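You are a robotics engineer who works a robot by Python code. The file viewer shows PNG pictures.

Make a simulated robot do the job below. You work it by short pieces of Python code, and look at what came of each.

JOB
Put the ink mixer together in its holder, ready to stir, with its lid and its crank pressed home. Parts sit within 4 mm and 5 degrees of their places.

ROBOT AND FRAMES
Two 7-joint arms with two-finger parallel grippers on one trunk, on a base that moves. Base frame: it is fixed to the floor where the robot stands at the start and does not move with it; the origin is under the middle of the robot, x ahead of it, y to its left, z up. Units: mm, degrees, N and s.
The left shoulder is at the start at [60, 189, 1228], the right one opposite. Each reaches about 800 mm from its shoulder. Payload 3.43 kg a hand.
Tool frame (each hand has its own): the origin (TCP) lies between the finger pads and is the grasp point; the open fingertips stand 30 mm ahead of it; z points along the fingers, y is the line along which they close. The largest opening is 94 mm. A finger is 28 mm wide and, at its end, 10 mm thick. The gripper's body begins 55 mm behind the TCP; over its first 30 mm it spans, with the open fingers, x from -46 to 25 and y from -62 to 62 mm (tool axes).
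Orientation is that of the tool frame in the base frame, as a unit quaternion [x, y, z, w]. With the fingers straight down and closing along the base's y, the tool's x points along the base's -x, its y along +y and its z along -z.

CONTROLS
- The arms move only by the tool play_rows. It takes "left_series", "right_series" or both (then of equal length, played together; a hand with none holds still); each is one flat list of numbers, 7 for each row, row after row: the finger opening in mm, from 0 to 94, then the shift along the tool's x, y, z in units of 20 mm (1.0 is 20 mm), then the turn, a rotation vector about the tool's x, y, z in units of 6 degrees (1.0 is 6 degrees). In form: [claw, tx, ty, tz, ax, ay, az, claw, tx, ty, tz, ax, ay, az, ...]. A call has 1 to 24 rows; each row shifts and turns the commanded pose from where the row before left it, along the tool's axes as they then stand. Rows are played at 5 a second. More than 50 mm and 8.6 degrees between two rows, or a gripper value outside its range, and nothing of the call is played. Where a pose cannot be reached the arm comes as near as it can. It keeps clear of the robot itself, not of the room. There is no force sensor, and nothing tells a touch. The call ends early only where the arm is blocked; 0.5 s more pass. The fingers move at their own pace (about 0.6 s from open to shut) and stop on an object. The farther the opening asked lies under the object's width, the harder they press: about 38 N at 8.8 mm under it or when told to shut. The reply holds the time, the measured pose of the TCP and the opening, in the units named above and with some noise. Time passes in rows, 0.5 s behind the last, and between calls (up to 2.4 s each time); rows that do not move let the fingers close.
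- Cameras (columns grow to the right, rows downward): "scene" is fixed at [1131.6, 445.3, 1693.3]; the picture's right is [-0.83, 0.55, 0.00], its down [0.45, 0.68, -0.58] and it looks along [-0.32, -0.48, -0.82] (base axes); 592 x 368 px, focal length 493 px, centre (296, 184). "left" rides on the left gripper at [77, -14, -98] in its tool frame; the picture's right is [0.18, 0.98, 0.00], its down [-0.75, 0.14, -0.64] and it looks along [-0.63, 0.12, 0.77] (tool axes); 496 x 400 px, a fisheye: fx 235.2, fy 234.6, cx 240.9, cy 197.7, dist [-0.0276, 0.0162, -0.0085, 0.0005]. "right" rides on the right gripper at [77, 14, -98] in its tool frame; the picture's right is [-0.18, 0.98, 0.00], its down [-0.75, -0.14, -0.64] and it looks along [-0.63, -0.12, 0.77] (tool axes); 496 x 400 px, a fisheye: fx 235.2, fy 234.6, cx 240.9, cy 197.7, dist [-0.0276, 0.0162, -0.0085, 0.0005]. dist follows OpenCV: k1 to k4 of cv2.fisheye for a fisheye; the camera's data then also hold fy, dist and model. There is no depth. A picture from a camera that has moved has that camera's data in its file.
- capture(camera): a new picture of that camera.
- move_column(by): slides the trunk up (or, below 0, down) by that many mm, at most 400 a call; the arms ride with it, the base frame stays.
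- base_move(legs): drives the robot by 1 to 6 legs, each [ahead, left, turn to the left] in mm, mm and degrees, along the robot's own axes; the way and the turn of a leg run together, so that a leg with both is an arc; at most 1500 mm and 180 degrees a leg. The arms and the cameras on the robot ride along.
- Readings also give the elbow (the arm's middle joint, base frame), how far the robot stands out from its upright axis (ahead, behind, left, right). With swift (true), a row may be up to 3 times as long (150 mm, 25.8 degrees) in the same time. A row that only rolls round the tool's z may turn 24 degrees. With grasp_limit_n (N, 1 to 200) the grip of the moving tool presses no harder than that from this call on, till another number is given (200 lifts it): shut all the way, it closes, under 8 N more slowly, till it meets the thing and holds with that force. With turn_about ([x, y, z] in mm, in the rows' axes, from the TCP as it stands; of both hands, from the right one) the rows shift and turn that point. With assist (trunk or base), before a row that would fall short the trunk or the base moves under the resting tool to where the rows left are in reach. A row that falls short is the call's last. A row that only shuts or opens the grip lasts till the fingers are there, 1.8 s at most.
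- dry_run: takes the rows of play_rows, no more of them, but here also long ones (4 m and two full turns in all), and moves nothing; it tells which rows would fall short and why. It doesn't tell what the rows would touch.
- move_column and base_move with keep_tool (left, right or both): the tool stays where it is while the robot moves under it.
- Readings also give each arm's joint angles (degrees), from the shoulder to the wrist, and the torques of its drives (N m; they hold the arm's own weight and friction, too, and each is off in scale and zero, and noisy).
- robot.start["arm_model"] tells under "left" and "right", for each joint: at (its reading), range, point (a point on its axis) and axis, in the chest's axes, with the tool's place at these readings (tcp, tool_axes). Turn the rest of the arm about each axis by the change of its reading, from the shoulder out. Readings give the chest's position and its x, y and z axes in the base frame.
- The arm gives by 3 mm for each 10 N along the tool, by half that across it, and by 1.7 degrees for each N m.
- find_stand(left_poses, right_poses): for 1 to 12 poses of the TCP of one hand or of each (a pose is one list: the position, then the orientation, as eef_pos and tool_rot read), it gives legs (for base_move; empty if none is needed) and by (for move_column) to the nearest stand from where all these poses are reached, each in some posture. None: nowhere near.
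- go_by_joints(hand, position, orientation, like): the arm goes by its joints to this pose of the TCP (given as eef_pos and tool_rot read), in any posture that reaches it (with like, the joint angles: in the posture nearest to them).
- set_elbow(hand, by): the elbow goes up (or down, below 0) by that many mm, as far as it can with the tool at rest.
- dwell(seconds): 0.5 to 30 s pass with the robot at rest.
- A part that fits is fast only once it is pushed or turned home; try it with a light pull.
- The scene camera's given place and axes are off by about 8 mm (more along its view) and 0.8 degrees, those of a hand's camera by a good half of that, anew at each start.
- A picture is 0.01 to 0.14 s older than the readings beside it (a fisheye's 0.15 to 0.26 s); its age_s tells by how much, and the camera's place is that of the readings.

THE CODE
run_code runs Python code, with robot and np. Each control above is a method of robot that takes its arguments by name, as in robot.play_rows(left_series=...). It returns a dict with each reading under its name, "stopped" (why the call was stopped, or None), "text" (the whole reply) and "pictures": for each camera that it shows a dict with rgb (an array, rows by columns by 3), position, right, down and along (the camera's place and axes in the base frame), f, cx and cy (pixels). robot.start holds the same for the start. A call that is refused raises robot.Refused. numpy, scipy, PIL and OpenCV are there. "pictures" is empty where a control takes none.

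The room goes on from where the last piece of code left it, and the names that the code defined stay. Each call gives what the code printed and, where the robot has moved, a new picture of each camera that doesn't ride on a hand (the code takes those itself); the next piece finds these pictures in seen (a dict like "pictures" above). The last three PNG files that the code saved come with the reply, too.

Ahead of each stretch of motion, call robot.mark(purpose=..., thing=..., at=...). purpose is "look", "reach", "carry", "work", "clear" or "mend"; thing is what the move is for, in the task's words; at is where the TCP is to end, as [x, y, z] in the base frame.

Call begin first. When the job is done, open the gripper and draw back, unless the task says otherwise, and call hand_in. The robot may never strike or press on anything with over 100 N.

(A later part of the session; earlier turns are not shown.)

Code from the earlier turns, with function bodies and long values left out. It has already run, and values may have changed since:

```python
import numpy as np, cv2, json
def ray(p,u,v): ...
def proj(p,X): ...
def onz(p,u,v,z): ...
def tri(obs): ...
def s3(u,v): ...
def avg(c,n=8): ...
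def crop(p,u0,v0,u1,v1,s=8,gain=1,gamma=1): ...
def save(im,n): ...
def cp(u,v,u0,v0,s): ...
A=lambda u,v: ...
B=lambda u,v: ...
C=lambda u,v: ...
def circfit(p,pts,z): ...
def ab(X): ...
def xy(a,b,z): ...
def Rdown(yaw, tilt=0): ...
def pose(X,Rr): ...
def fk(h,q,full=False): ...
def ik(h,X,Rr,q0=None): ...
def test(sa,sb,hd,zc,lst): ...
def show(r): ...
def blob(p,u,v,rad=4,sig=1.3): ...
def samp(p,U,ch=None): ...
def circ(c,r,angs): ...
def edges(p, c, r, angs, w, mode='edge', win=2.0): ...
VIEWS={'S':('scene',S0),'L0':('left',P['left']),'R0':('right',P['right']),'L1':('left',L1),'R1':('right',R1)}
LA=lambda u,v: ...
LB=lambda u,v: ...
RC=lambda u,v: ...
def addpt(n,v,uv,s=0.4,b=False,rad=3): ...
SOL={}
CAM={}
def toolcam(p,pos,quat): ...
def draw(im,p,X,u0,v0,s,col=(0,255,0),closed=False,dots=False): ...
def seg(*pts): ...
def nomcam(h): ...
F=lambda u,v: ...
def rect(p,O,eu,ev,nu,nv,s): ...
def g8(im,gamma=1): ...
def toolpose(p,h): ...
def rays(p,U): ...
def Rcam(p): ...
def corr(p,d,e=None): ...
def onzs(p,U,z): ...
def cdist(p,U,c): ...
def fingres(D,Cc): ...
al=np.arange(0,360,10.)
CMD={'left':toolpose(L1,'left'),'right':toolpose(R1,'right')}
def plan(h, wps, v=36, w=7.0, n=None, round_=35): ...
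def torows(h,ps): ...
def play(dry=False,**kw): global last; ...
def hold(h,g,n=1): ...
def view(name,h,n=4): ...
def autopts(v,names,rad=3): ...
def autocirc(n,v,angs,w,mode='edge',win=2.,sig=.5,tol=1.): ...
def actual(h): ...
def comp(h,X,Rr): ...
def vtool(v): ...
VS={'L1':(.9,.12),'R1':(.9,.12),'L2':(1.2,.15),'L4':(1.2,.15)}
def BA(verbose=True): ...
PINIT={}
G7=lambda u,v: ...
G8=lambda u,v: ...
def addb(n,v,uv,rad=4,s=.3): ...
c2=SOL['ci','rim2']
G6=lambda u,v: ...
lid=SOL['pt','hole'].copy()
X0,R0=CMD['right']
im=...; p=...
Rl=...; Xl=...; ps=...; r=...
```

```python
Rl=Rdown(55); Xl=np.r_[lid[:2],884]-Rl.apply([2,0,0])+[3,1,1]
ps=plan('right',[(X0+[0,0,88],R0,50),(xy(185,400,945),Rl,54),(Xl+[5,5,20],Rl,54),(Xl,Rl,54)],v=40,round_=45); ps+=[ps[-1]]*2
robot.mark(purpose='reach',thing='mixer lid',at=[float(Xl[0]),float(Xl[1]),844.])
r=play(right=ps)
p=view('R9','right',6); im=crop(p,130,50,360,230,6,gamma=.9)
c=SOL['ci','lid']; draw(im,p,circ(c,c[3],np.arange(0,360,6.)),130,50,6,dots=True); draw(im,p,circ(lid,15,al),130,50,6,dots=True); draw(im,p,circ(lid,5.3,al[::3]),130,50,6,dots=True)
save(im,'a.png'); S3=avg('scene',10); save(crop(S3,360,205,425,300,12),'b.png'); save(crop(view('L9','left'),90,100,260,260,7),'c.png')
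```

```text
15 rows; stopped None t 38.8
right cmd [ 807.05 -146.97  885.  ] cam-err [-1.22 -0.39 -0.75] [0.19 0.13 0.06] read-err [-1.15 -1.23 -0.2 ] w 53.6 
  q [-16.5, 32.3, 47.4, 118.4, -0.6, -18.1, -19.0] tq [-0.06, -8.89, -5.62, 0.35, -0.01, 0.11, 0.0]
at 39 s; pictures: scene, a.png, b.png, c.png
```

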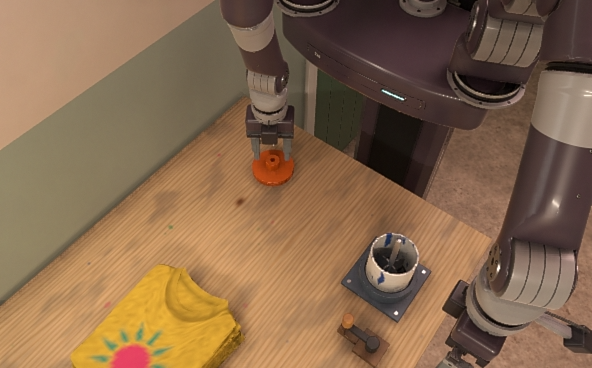

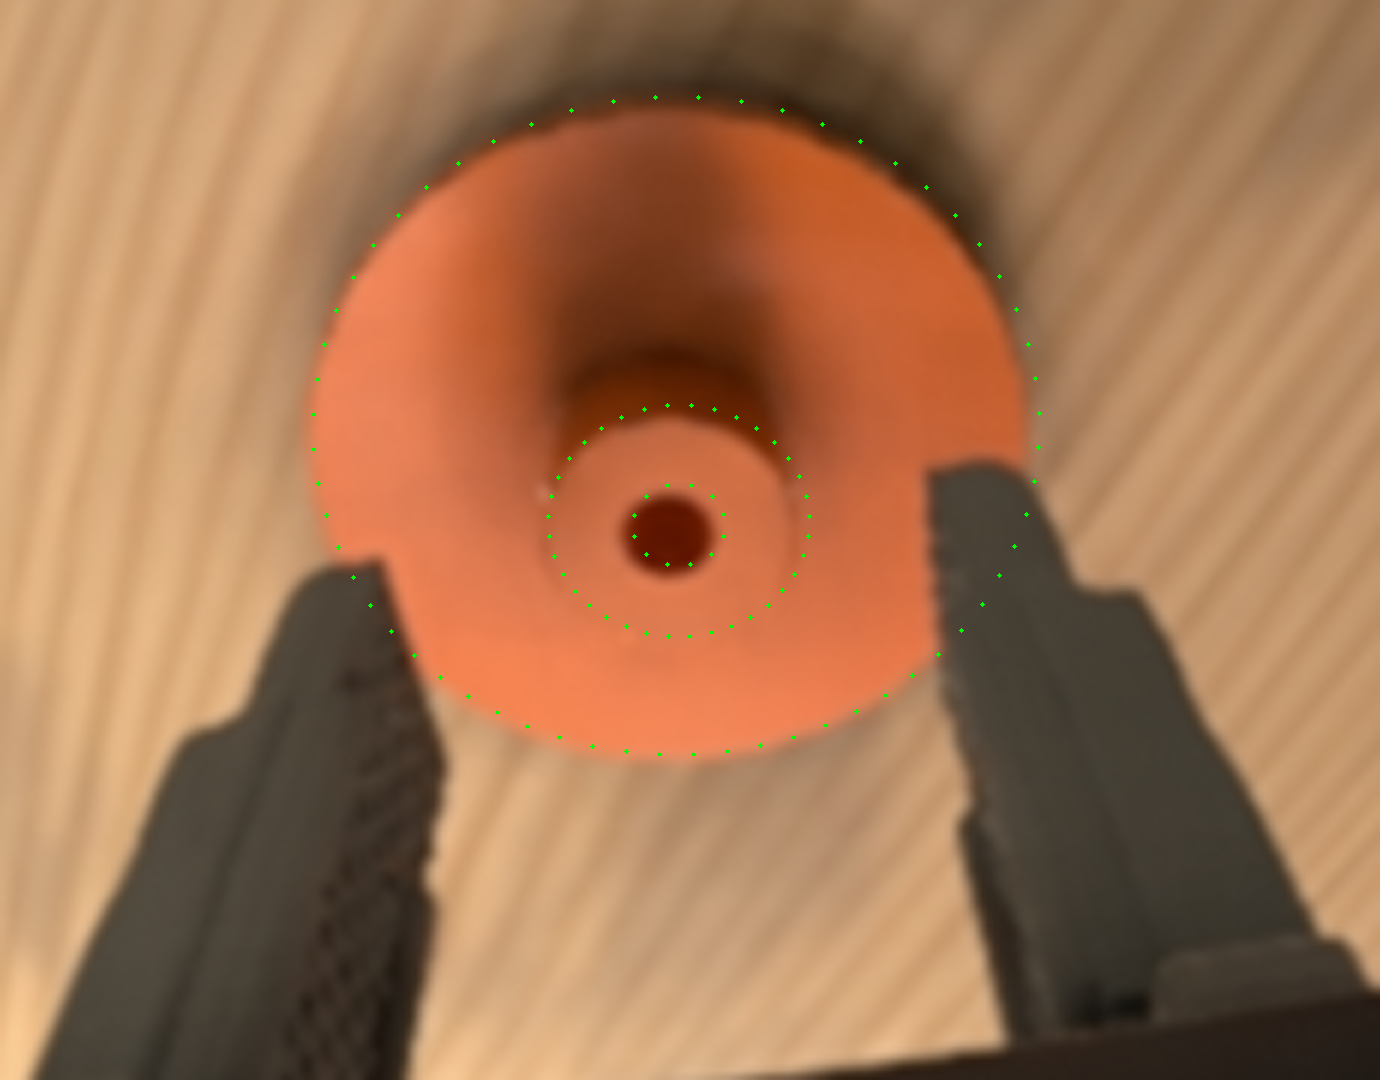

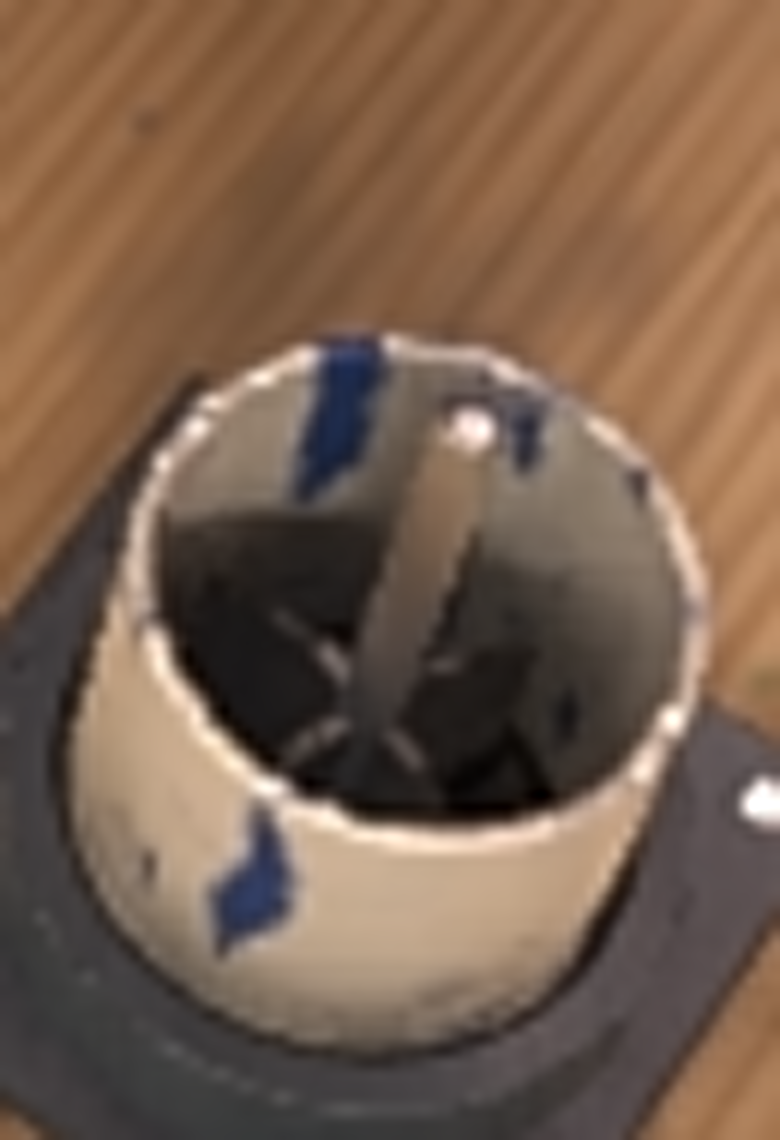

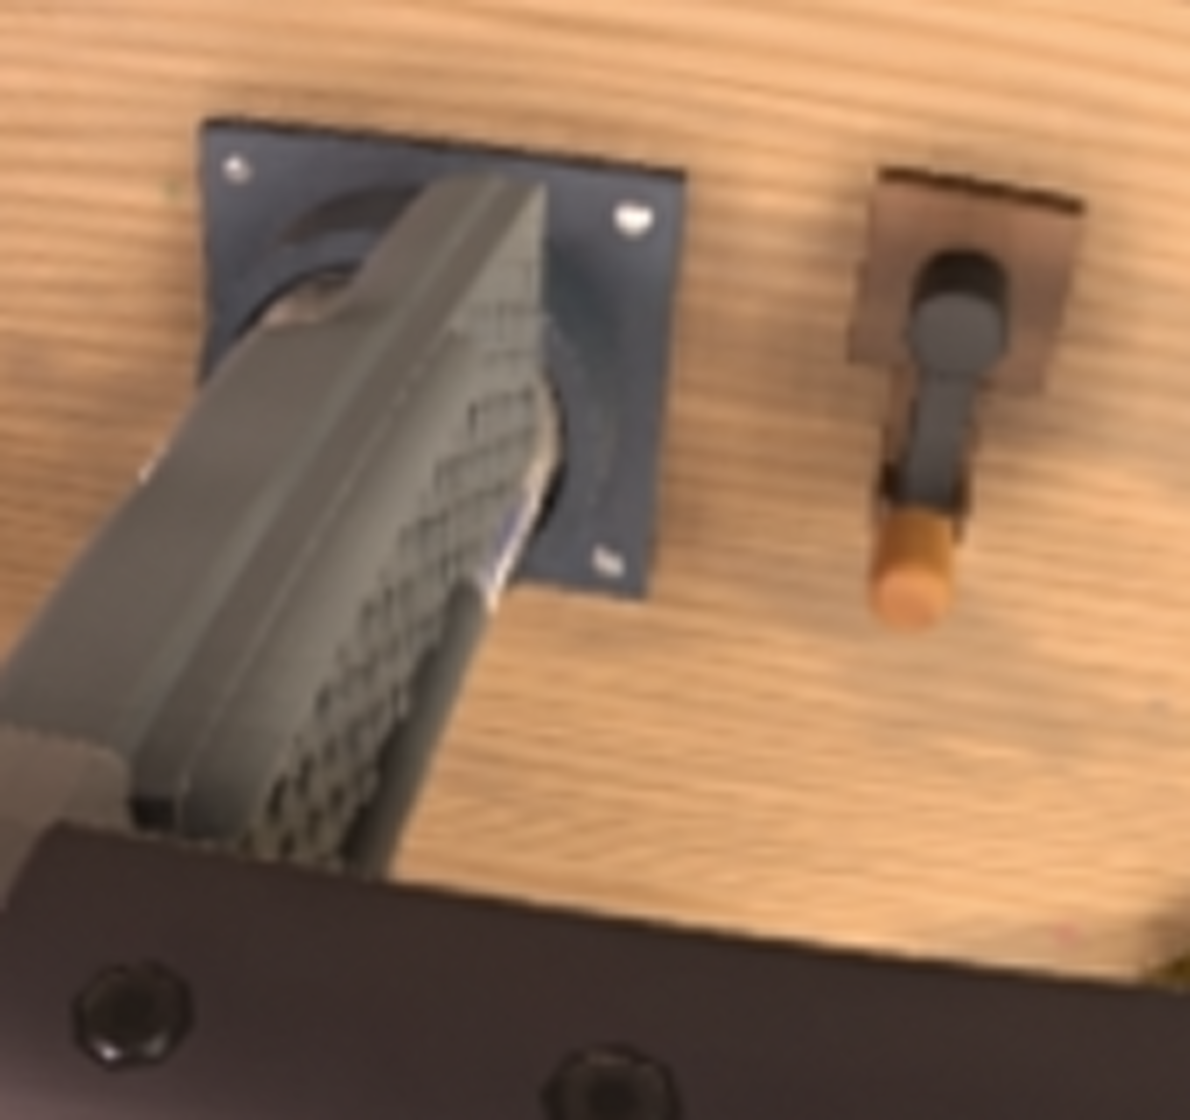

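```python
VIEWS['S3']=('scene',S3); CAM['S3']=corr(S3,SOL['cam','scene'])
addpt('hole','R9',cp(667,536,130,50,6),.3)
autocirc('lid','R9',np.r_[np.arange(20,100,8),np.arange(150,325,8)],[-1,0,0],'edge',4)
autopts('R9',['knot'],8)
autocirc('rim2','S3',al,[1,1,1],'ridge',1.5)
addpt('stop','S3',cp(468,428,360,205,12),.3); addpt('stop','R8',G6(736,1059),.5); PINIT['stop']=[756,198,951]
addpt('hub','L9',cp(958,333,90,100,7),.4); addpt('knob','L9',cp(907,598,90,100,7),.4)
for n,uv in(('s2',(234,167)),('s3',(633,216)),('s4',(608,561))): addb(n,'L9',cp(*uv,90,100,7),3)
BA(['rim2','hout','right','R9','fing','','hole','lid','stop','ptop','hub','knob'])
im=crop(CAM['R9'],130,50,360,230,6,gamma=.9); c=SOL['ci','lid']; lid=SOL['pt','hole']
draw(im,CAM['R9'],circ(c,c[3],np.arange(0,360,6.)),130,50,6,dots=True); draw(im,CAM['R9'],circ(lid,15,al),130,50,6,dots=True); draw(im,CAM['R9'],circ(lid,5.3,al[::3]),130,50,6,dots=True)
draw(im,CAM['R9'],circ([*lid[:2],c[2]],15,al),130,50,6,(0,0,255),dots=True)
save(im,'a.png'); print(vtool('R9')[0],CMD['right'][0])
```

```text
lid R9 32 0.27 [ 1.65  0.18  0.38 -0.56]
knot [0.74 1.5 ]
rim2 S3 34 0.22 [ 0.61  0.27 -0.37 -0.06]
('cam', 'right') [-0.84  3.37  3.36 -0.47  0.22 -0.32] [0.37 1.03 1.34 0.12 0.11 0.08]
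('view', 'R9') [-1.36 -0.38  0.68 -0.06  0.07 -0.12] [0.5  0.5  0.52 0.11 0.11 0.11]
('pt', 'hole') [ 803.7  -149.52  833.57] [0.61 0.46 1.67]
('pt', 'hub') [866.85 290.54 832.77] [0.66 0.64 1.81]
('pt', 'knob') [885.26 238.46 862.38] [0.72 0.87 2.  ]
('pt', 'ptop') [1154.96 -157.    936.48] [1.02 0.75 2.15]
('pt', 'stop') [756.44 196.91 949.97] [0.58 0.48 1.66]
('ci', 'lid') [ 803.64 -149.58  812.35   47.13] [0.6  0.46 1.68 0.16]
('ci', 'hout') [756.61 198.43 833.92  54.96] [0.51 0.41 1.62 0.14]
('ci', 'fing') [ 1.71 13.32 47.75 29.94] [0.88 0.2  0.58 0.68]
('ci', 'rim2') [756.27 198.06 901.73  41.64] [0.47 0.35 1.59 0.11]
('zt', '') [798.04] [1.64]
bad [('hole/R2', 2.4), ('s1/L2', 3.2), ('s2/L1', 2.5), ('s2/L3', 2.6), ('hub/L3', 2.9)]
[ 804.47 -147.95  884.81] [ 807.05 -146.97  885.  ]
at 39 s; pictures: a.png
```

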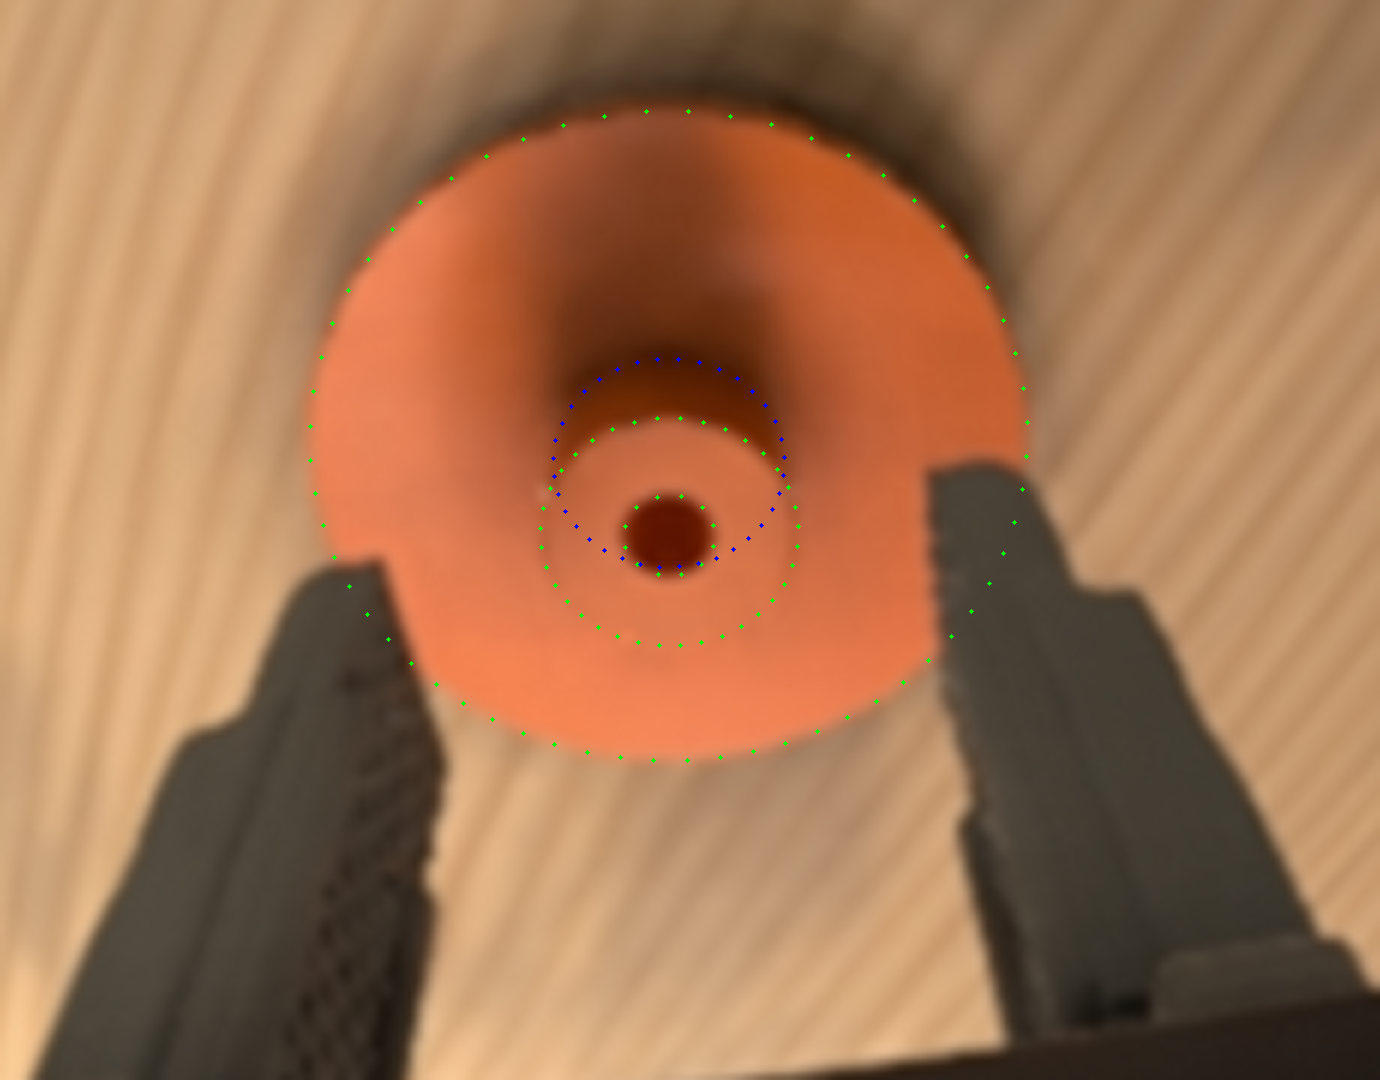

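```python
X0,R0=CMD['right']; X9,R9=vtool('R9'); d=np.r_[lid[:2],844.5]-Rl.apply([2,0,0])-X9
ps=[(X0+[d[0],d[1],d[2]*k],R0,g) for k,g in((.3,50),(.7,45),(.93,41),(1,38),(1,18),(1,18),(1,18))]
r=play(right=ps)
p=view('R10','right',8); im=crop(p,130,50,360,260,6,gamma=.9)
c=SOL['ci','lid']; draw(im,p,circ(c,c[3],np.arange(0,360,6.)),130,50,6,dots=True); draw(im,p,circ(lid,15,al),130,50,6,dots=True); draw(im,p,circ(lid,5.3,al[::3]),130,50,6,dots=True)
save(im,'a.png')
```

```text
7 rows; stopped None t 40.9
right cmd [ 807.43 -146.9   844.69] cam-err [-2.2   0.04  0.52] [ 0.04 -0.07  0.02] read-err [-2.23  0.3   0.01] w 27.8 
  q [-16.7, 40.4, 49.6, 111.0, 0.0, -21.0, -19.2] tq [0.57, -9.35, -5.02, 0.58, -0.06, 0.06, 0.0]
at 41 s; pictures: scene, a.png
```

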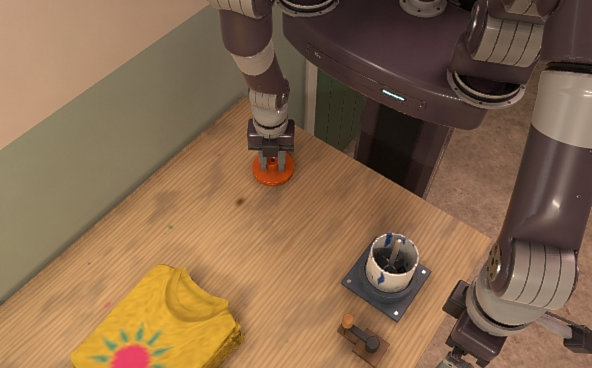

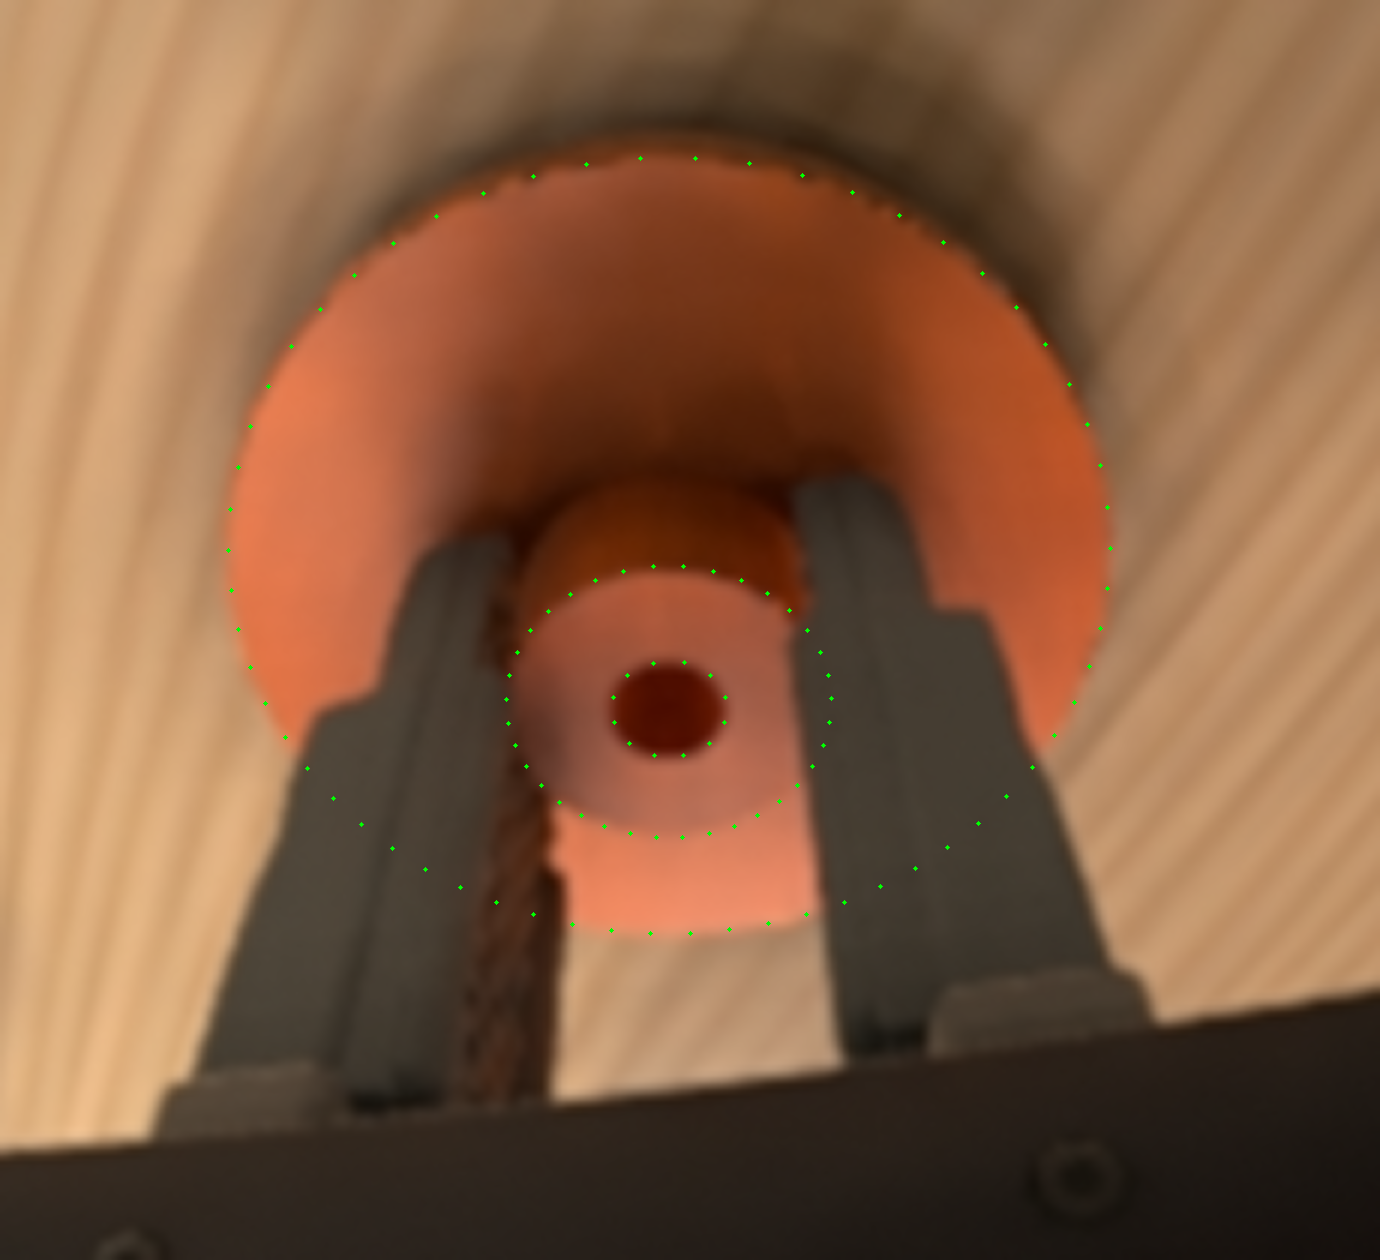

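```python
addpt('hole','R10',cp(668,710,130,50,6),.3)
autocirc('lid','R10',np.r_[np.arange(48,68,5),np.arange(130,345,8)],[-1,0,0],'edge',2)
BA(['R10','hole','lid','stop','rim2'])
X10,R10=vtool('R10'); hole_t=R10.inv().apply(SOL['pt','hole']-X10); lidb_t=R10.inv().apply(np.r_[SOL['pt','hole'][:2],SOL['zt',''][0]]-X10); print(hole_t,lidb_t)
st=SOL['pt','stop'].copy(); X0,R0=CMD['right']
Xh=np.array([st[0],st[1]+.4,958])-R10.apply(lidb_t)+[4.3,1.5,1.8]
ps=plan('right',[(X0+[0,0,45],R0,None),(xy(190,400,950),R0,None),(Xh+[20,-75,16],R0,None),(Xh+[0,0,14],R0,None),(Xh,R0,None)],v=38,round_=40); ps+=[ps[-1]]*2
print(np.array([ab(q[0]) for q in ps]).round())
r=play(dry=True,right=ps)
if 'every row' in r['text']:
    robot.mark(purpose='carry',thing='mixer lid',at=[float(Xh[0]),float(Xh[1]),940.])
    r=play(right=ps)
    p=view('R11','right',8); im=crop(p,130,10,360,230,6,gamma=.9); X5,R5=vtool('R11'); print(X5+R5.apply(lidb_t),st)
    draw(im,p,circ(X5+R5.apply(hole_t),5.3,al[::3]),130,10,6,dots=True)
    draw(im,p,np.array([SOL['pt',n] for n in('s1','s2','s3','s4','green','gray')]),130,10,6,(255,0,0),dots=True)
    save(im,'a.png'); S4=avg('scene',10); save(crop(S4,355,190,435,300,11),'b.png')
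```

```text
lid R10 30 0.53 [ 0.39 -0.14  0.13  0.09]
('view', 'R10') [-0.03  0.12 -0.15  0.02  0.09  0.  ] [0.43 0.44 0.43 0.11 0.11 0.12]
('pt', 'hole') [ 803.69 -149.48  833.48] [0.55 0.44 1.64]
('pt', 'stop') [756.5  196.9  949.96] [0.58 0.48 1.66]
('ci', 'lid') [ 803.69 -149.6   812.46   47.11] [0.55 0.43 1.65 0.15]
('ci', 'rim2') [756.3  198.07 901.71  41.63] [0.46 0.35 1.59 0.1 ]
bad [('s1/L2', 3.2), ('s2/L1', 2.5), ('s2/L3', 2.6), ('hub/L3', 2.9)]
[ 3.07 -0.49 11.51] [ 3.1  -0.52 46.96]
[[ 142.  472.  864.]
 [ 150.  460.  897.]
 [ 167.  435.  921.]
 [ 182.  408.  942.]
 [ 192.  375.  959.]
 [ 195.  340.  972.]
 [ 198.  304.  986.]
 [ 201.  269.  999.]
 [ 204.  233. 1012.]
 [ 207.  196. 1020.]
 [ 210.  159. 1021.]
 [ 212.  131. 1017.]
 [ 212.  128. 1007.]
 [ 212.  128. 1007.]
 [ 212.  128. 1007.]]
15 rows: every row is in reach
15 rows; stopped None t 44.0
right cmd [ 762.16  201.59 1006.77] cam-err [-3.11 -0.19 -0.91] [0.16 0.   0.07] read-err [-3.36 -1.09 -1.27] w 27.8 
  q [-57.0, 47.4, 10.8, 80.5, 0.2, 41.1, 20.9] tq [0.15, -15.88, -10.69, -4.22, -0.14, 0.04, 0.01]
[757.7  198.7  958.89] [756.5  196.9  949.96]
at 44 s; pictures: scene, a.png, b.png
```

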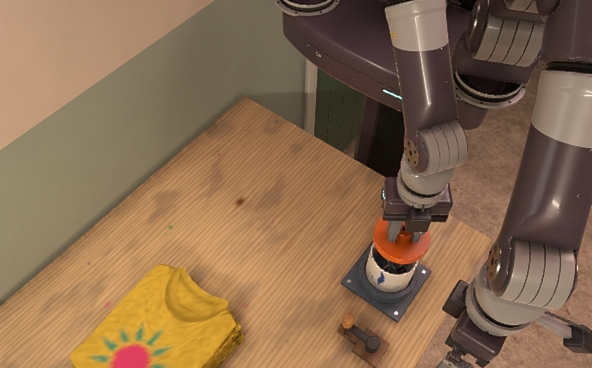

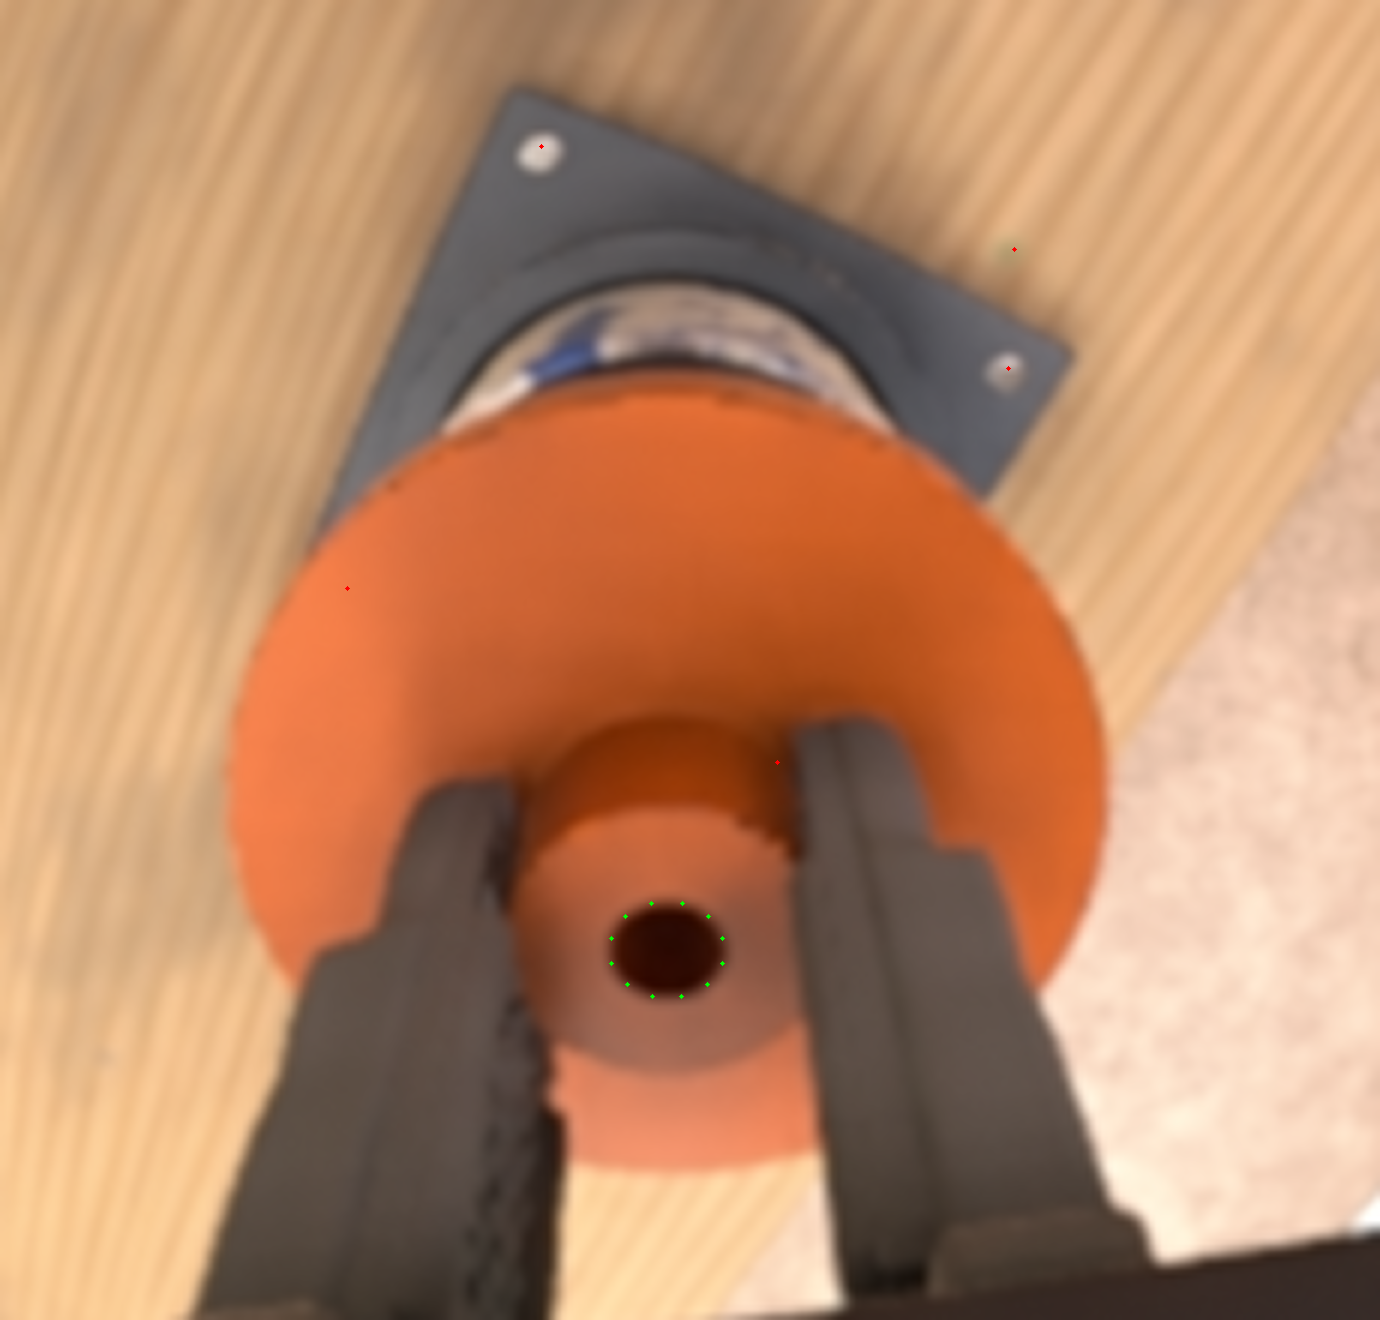

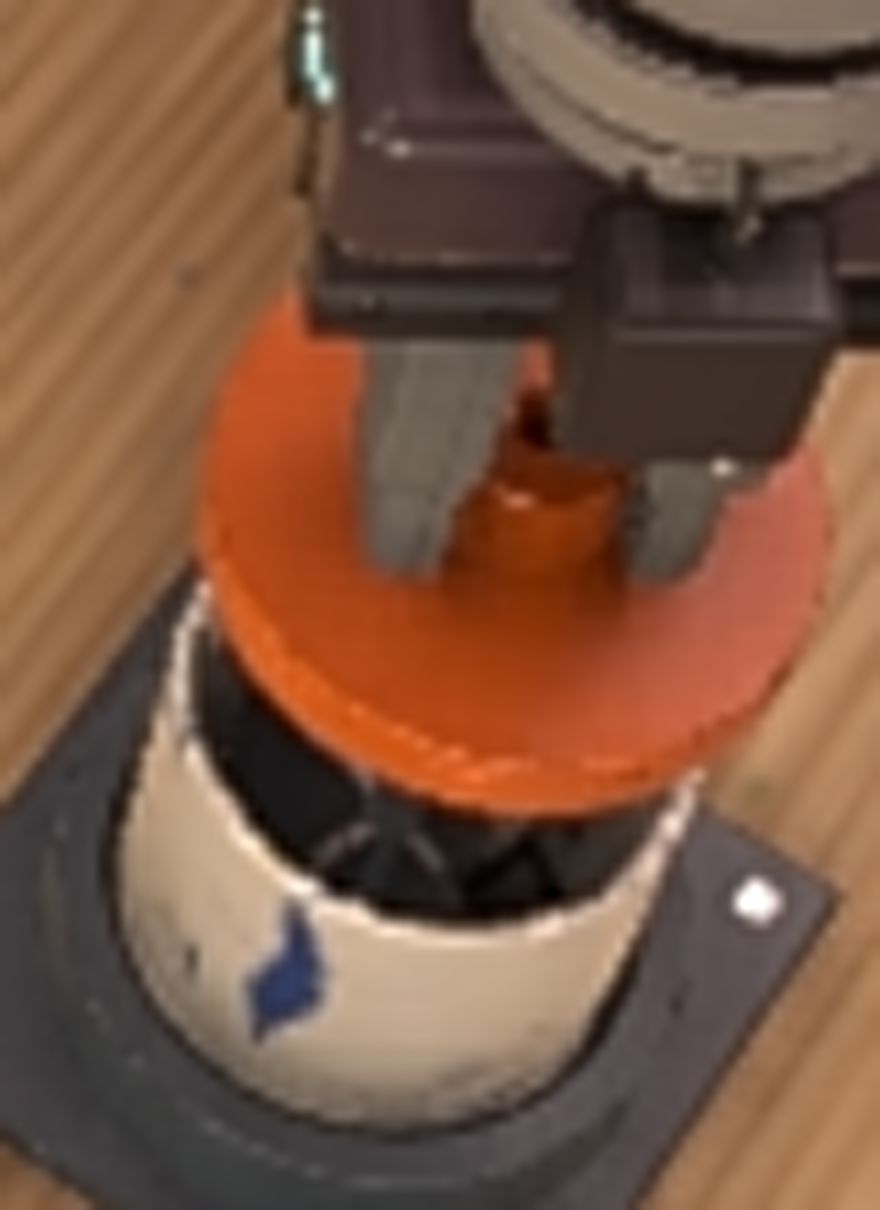

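```python
H6=lambda u,v:cp(u,v,130,10,6)
addb('s1','R11',H6(540,152),5); addpt('s2','R11',H6(1006,372),.4); addpt('green','R11',H6(1010,252),.7)
VS['R11']=(1.,.12); BA(['R11','stop'])
X5,R5=vtool('R11'); b=X5+R5.apply(lidb_t); tg=SOL['pt','stop'][:2]*.7+SOL['ci','rim2'][:2]*.3; d=np.r_[tg-b[:2],0]; print(b,tg,d)
X0,R0=CMD['right']
ps=[(X0+d+[0,0,z],R0,18) for z in(-4,-11,-17,-22,-27,-27)]
r=play(right=ps)
p=view('R12','right',8); im=crop(p,130,10,360,230,6,gamma=.9); X5,R5=vtool('R12'); print(X5+R5.apply(lidb_t),st)
draw(im,p,circ(X5+R5.apply(hole_t),5.3,al[::3]),130,10,6,dots=True)
draw(im,p,np.array([SOL['pt',n] for n in('s1','s2','s3','s4','green','gray')]),130,10,6,(255,0,0),dots=True)
save(im,'a.png'); S4=avg('scene',10); save(crop(S4,355,190,435,300,11),'b.png')
```

```text
('view', 'R11') [-0.68 -0.3   0.19 -0.02  0.05 -0.01] [0.63 0.64 0.87 0.1  0.11 0.11]
('pt', 'stop') [756.54 196.92 949.97] [0.57 0.48 1.66]
bad [('s1/L2', 3.2), ('s2/L1', 2.5), ('s2/L3', 2.6), ('hub/L3', 2.9)]
[756.9  198.34 959.01] [756.48 197.27] [-0.42 -1.06  0.  ]
6 rows; stopped None t 46.2
right cmd [761.73 200.53 979.77] cam-err [-1.42  0.57 -0.13] [0.16 0.02 0.07] read-err [ 0.07 -1.33  0.23] w 27.8 
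  q [-56.9, 50.2, 11.9, 79.3, 0.2, 38.3, 20.8] tq [-0.23, -15.64, -10.49, -3.94, -0.11, 0.01, -0.01]
[758.96 198.39 932.67] [756.5  196.9  949.96]
at 46 s; pictures: scene, a.png, b.png
```

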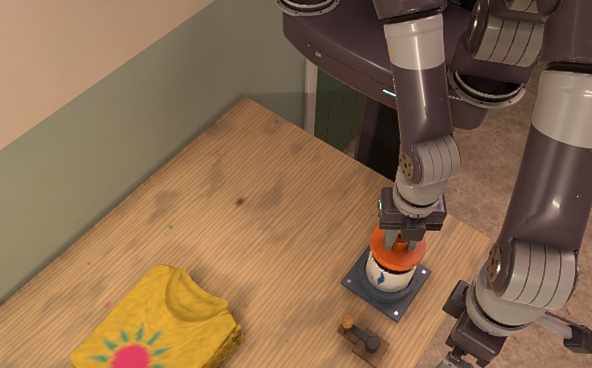

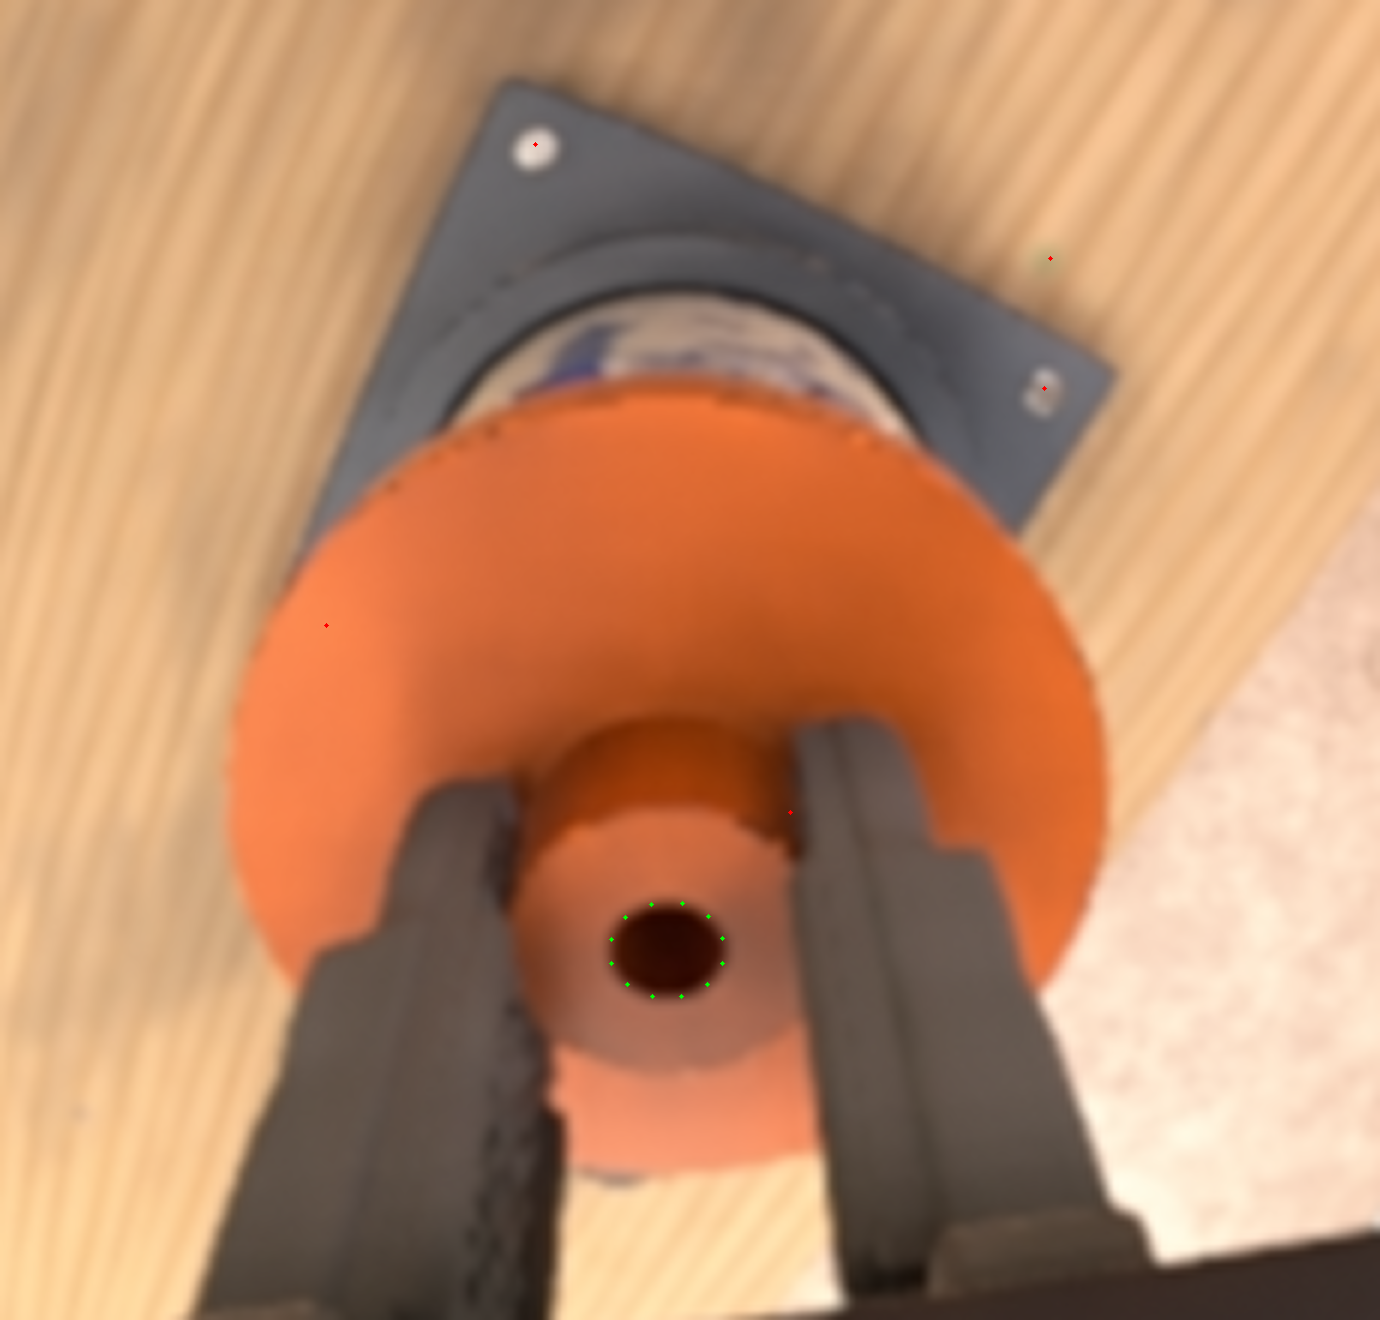

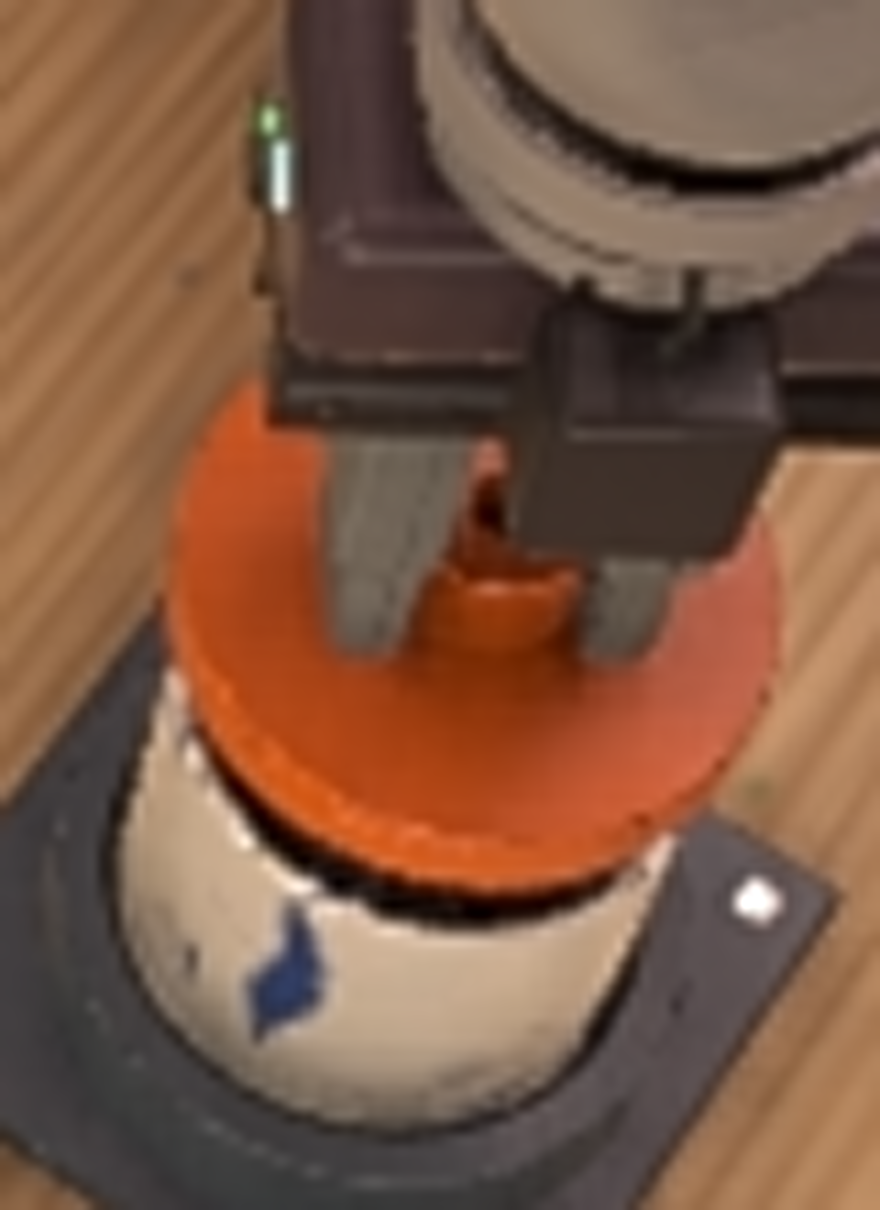

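```python
addb('s1','R12',H6(535,148),5); addpt('s2','R12',H6(1043,391),.4); addpt('green','R12',H6(1048,260),.7)
VS['R12']=(1.,.12); BA(['R12','rim2'])
X5,R5=vtool('R12'); b=X5+R5.apply(lidb_t); tg=SOL['ci','rim2'][:2]; d=np.r_[tg-b[:2],0]; print(b,tg,d)
X0,R0=CMD['right']
ps=[(X0+d+[0,0,z],R0,18) for z in(-6,-15,-23,-27,-27)]
r=play(right=ps)
p=view('R13','right',8); im=crop(p,130,10,360,230,6,gamma=.9); X5,R5=vtool('R13'); print(X5+R5.apply(lidb_t),tg)
draw(im,p,circ(X5+R5.apply(hole_t),5.3,al[::3]),130,10,6,dots=True)
draw(im,p,np.array([SOL['pt',n] for n in('s1','s2','s3','s4','green','gray')]),130,10,6,(255,0,0),dots=True)
save(im,'a.png'); S4=avg('scene',10); save(crop(S4,355,190,435,300,11),'b.png')
```

```text
('view', 'R12') [-0.49 -0.33  0.16 -0.02  0.03 -0.02] [0.59 0.61 0.83 0.11 0.11 0.11]
('ci', 'rim2') [756.36 198.1  901.71  41.63] [0.44 0.34 1.59 0.1 ]
bad [('s1/L2', 3.3), ('s2/L1', 2.5), ('s2/L3', 2.6), ('hub/L3', 2.9)]
[758.39 197.99 932.78] [756.36 198.1 ] [-2.04  0.11  0.  ]
5 rows; stopped None t 47.2
right cmd [759.7  200.64 952.77] cam-err [-2.14 -0.03  0.14] [0.18 0.08 0.04] read-err [-0.6  -1.84 -0.97] w 27.8 
  q [-57.1, 53.4, 12.9, 77.8, 0.2, 35.7, 20.9] tq [0.13, -16.88, -10.61, -3.36, 0.07, -0.06, 0.03]
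[756.14 197.92 905.93] [756.36 198.1 ]
at 47 s; pictures: scene, a.png, b.png
```

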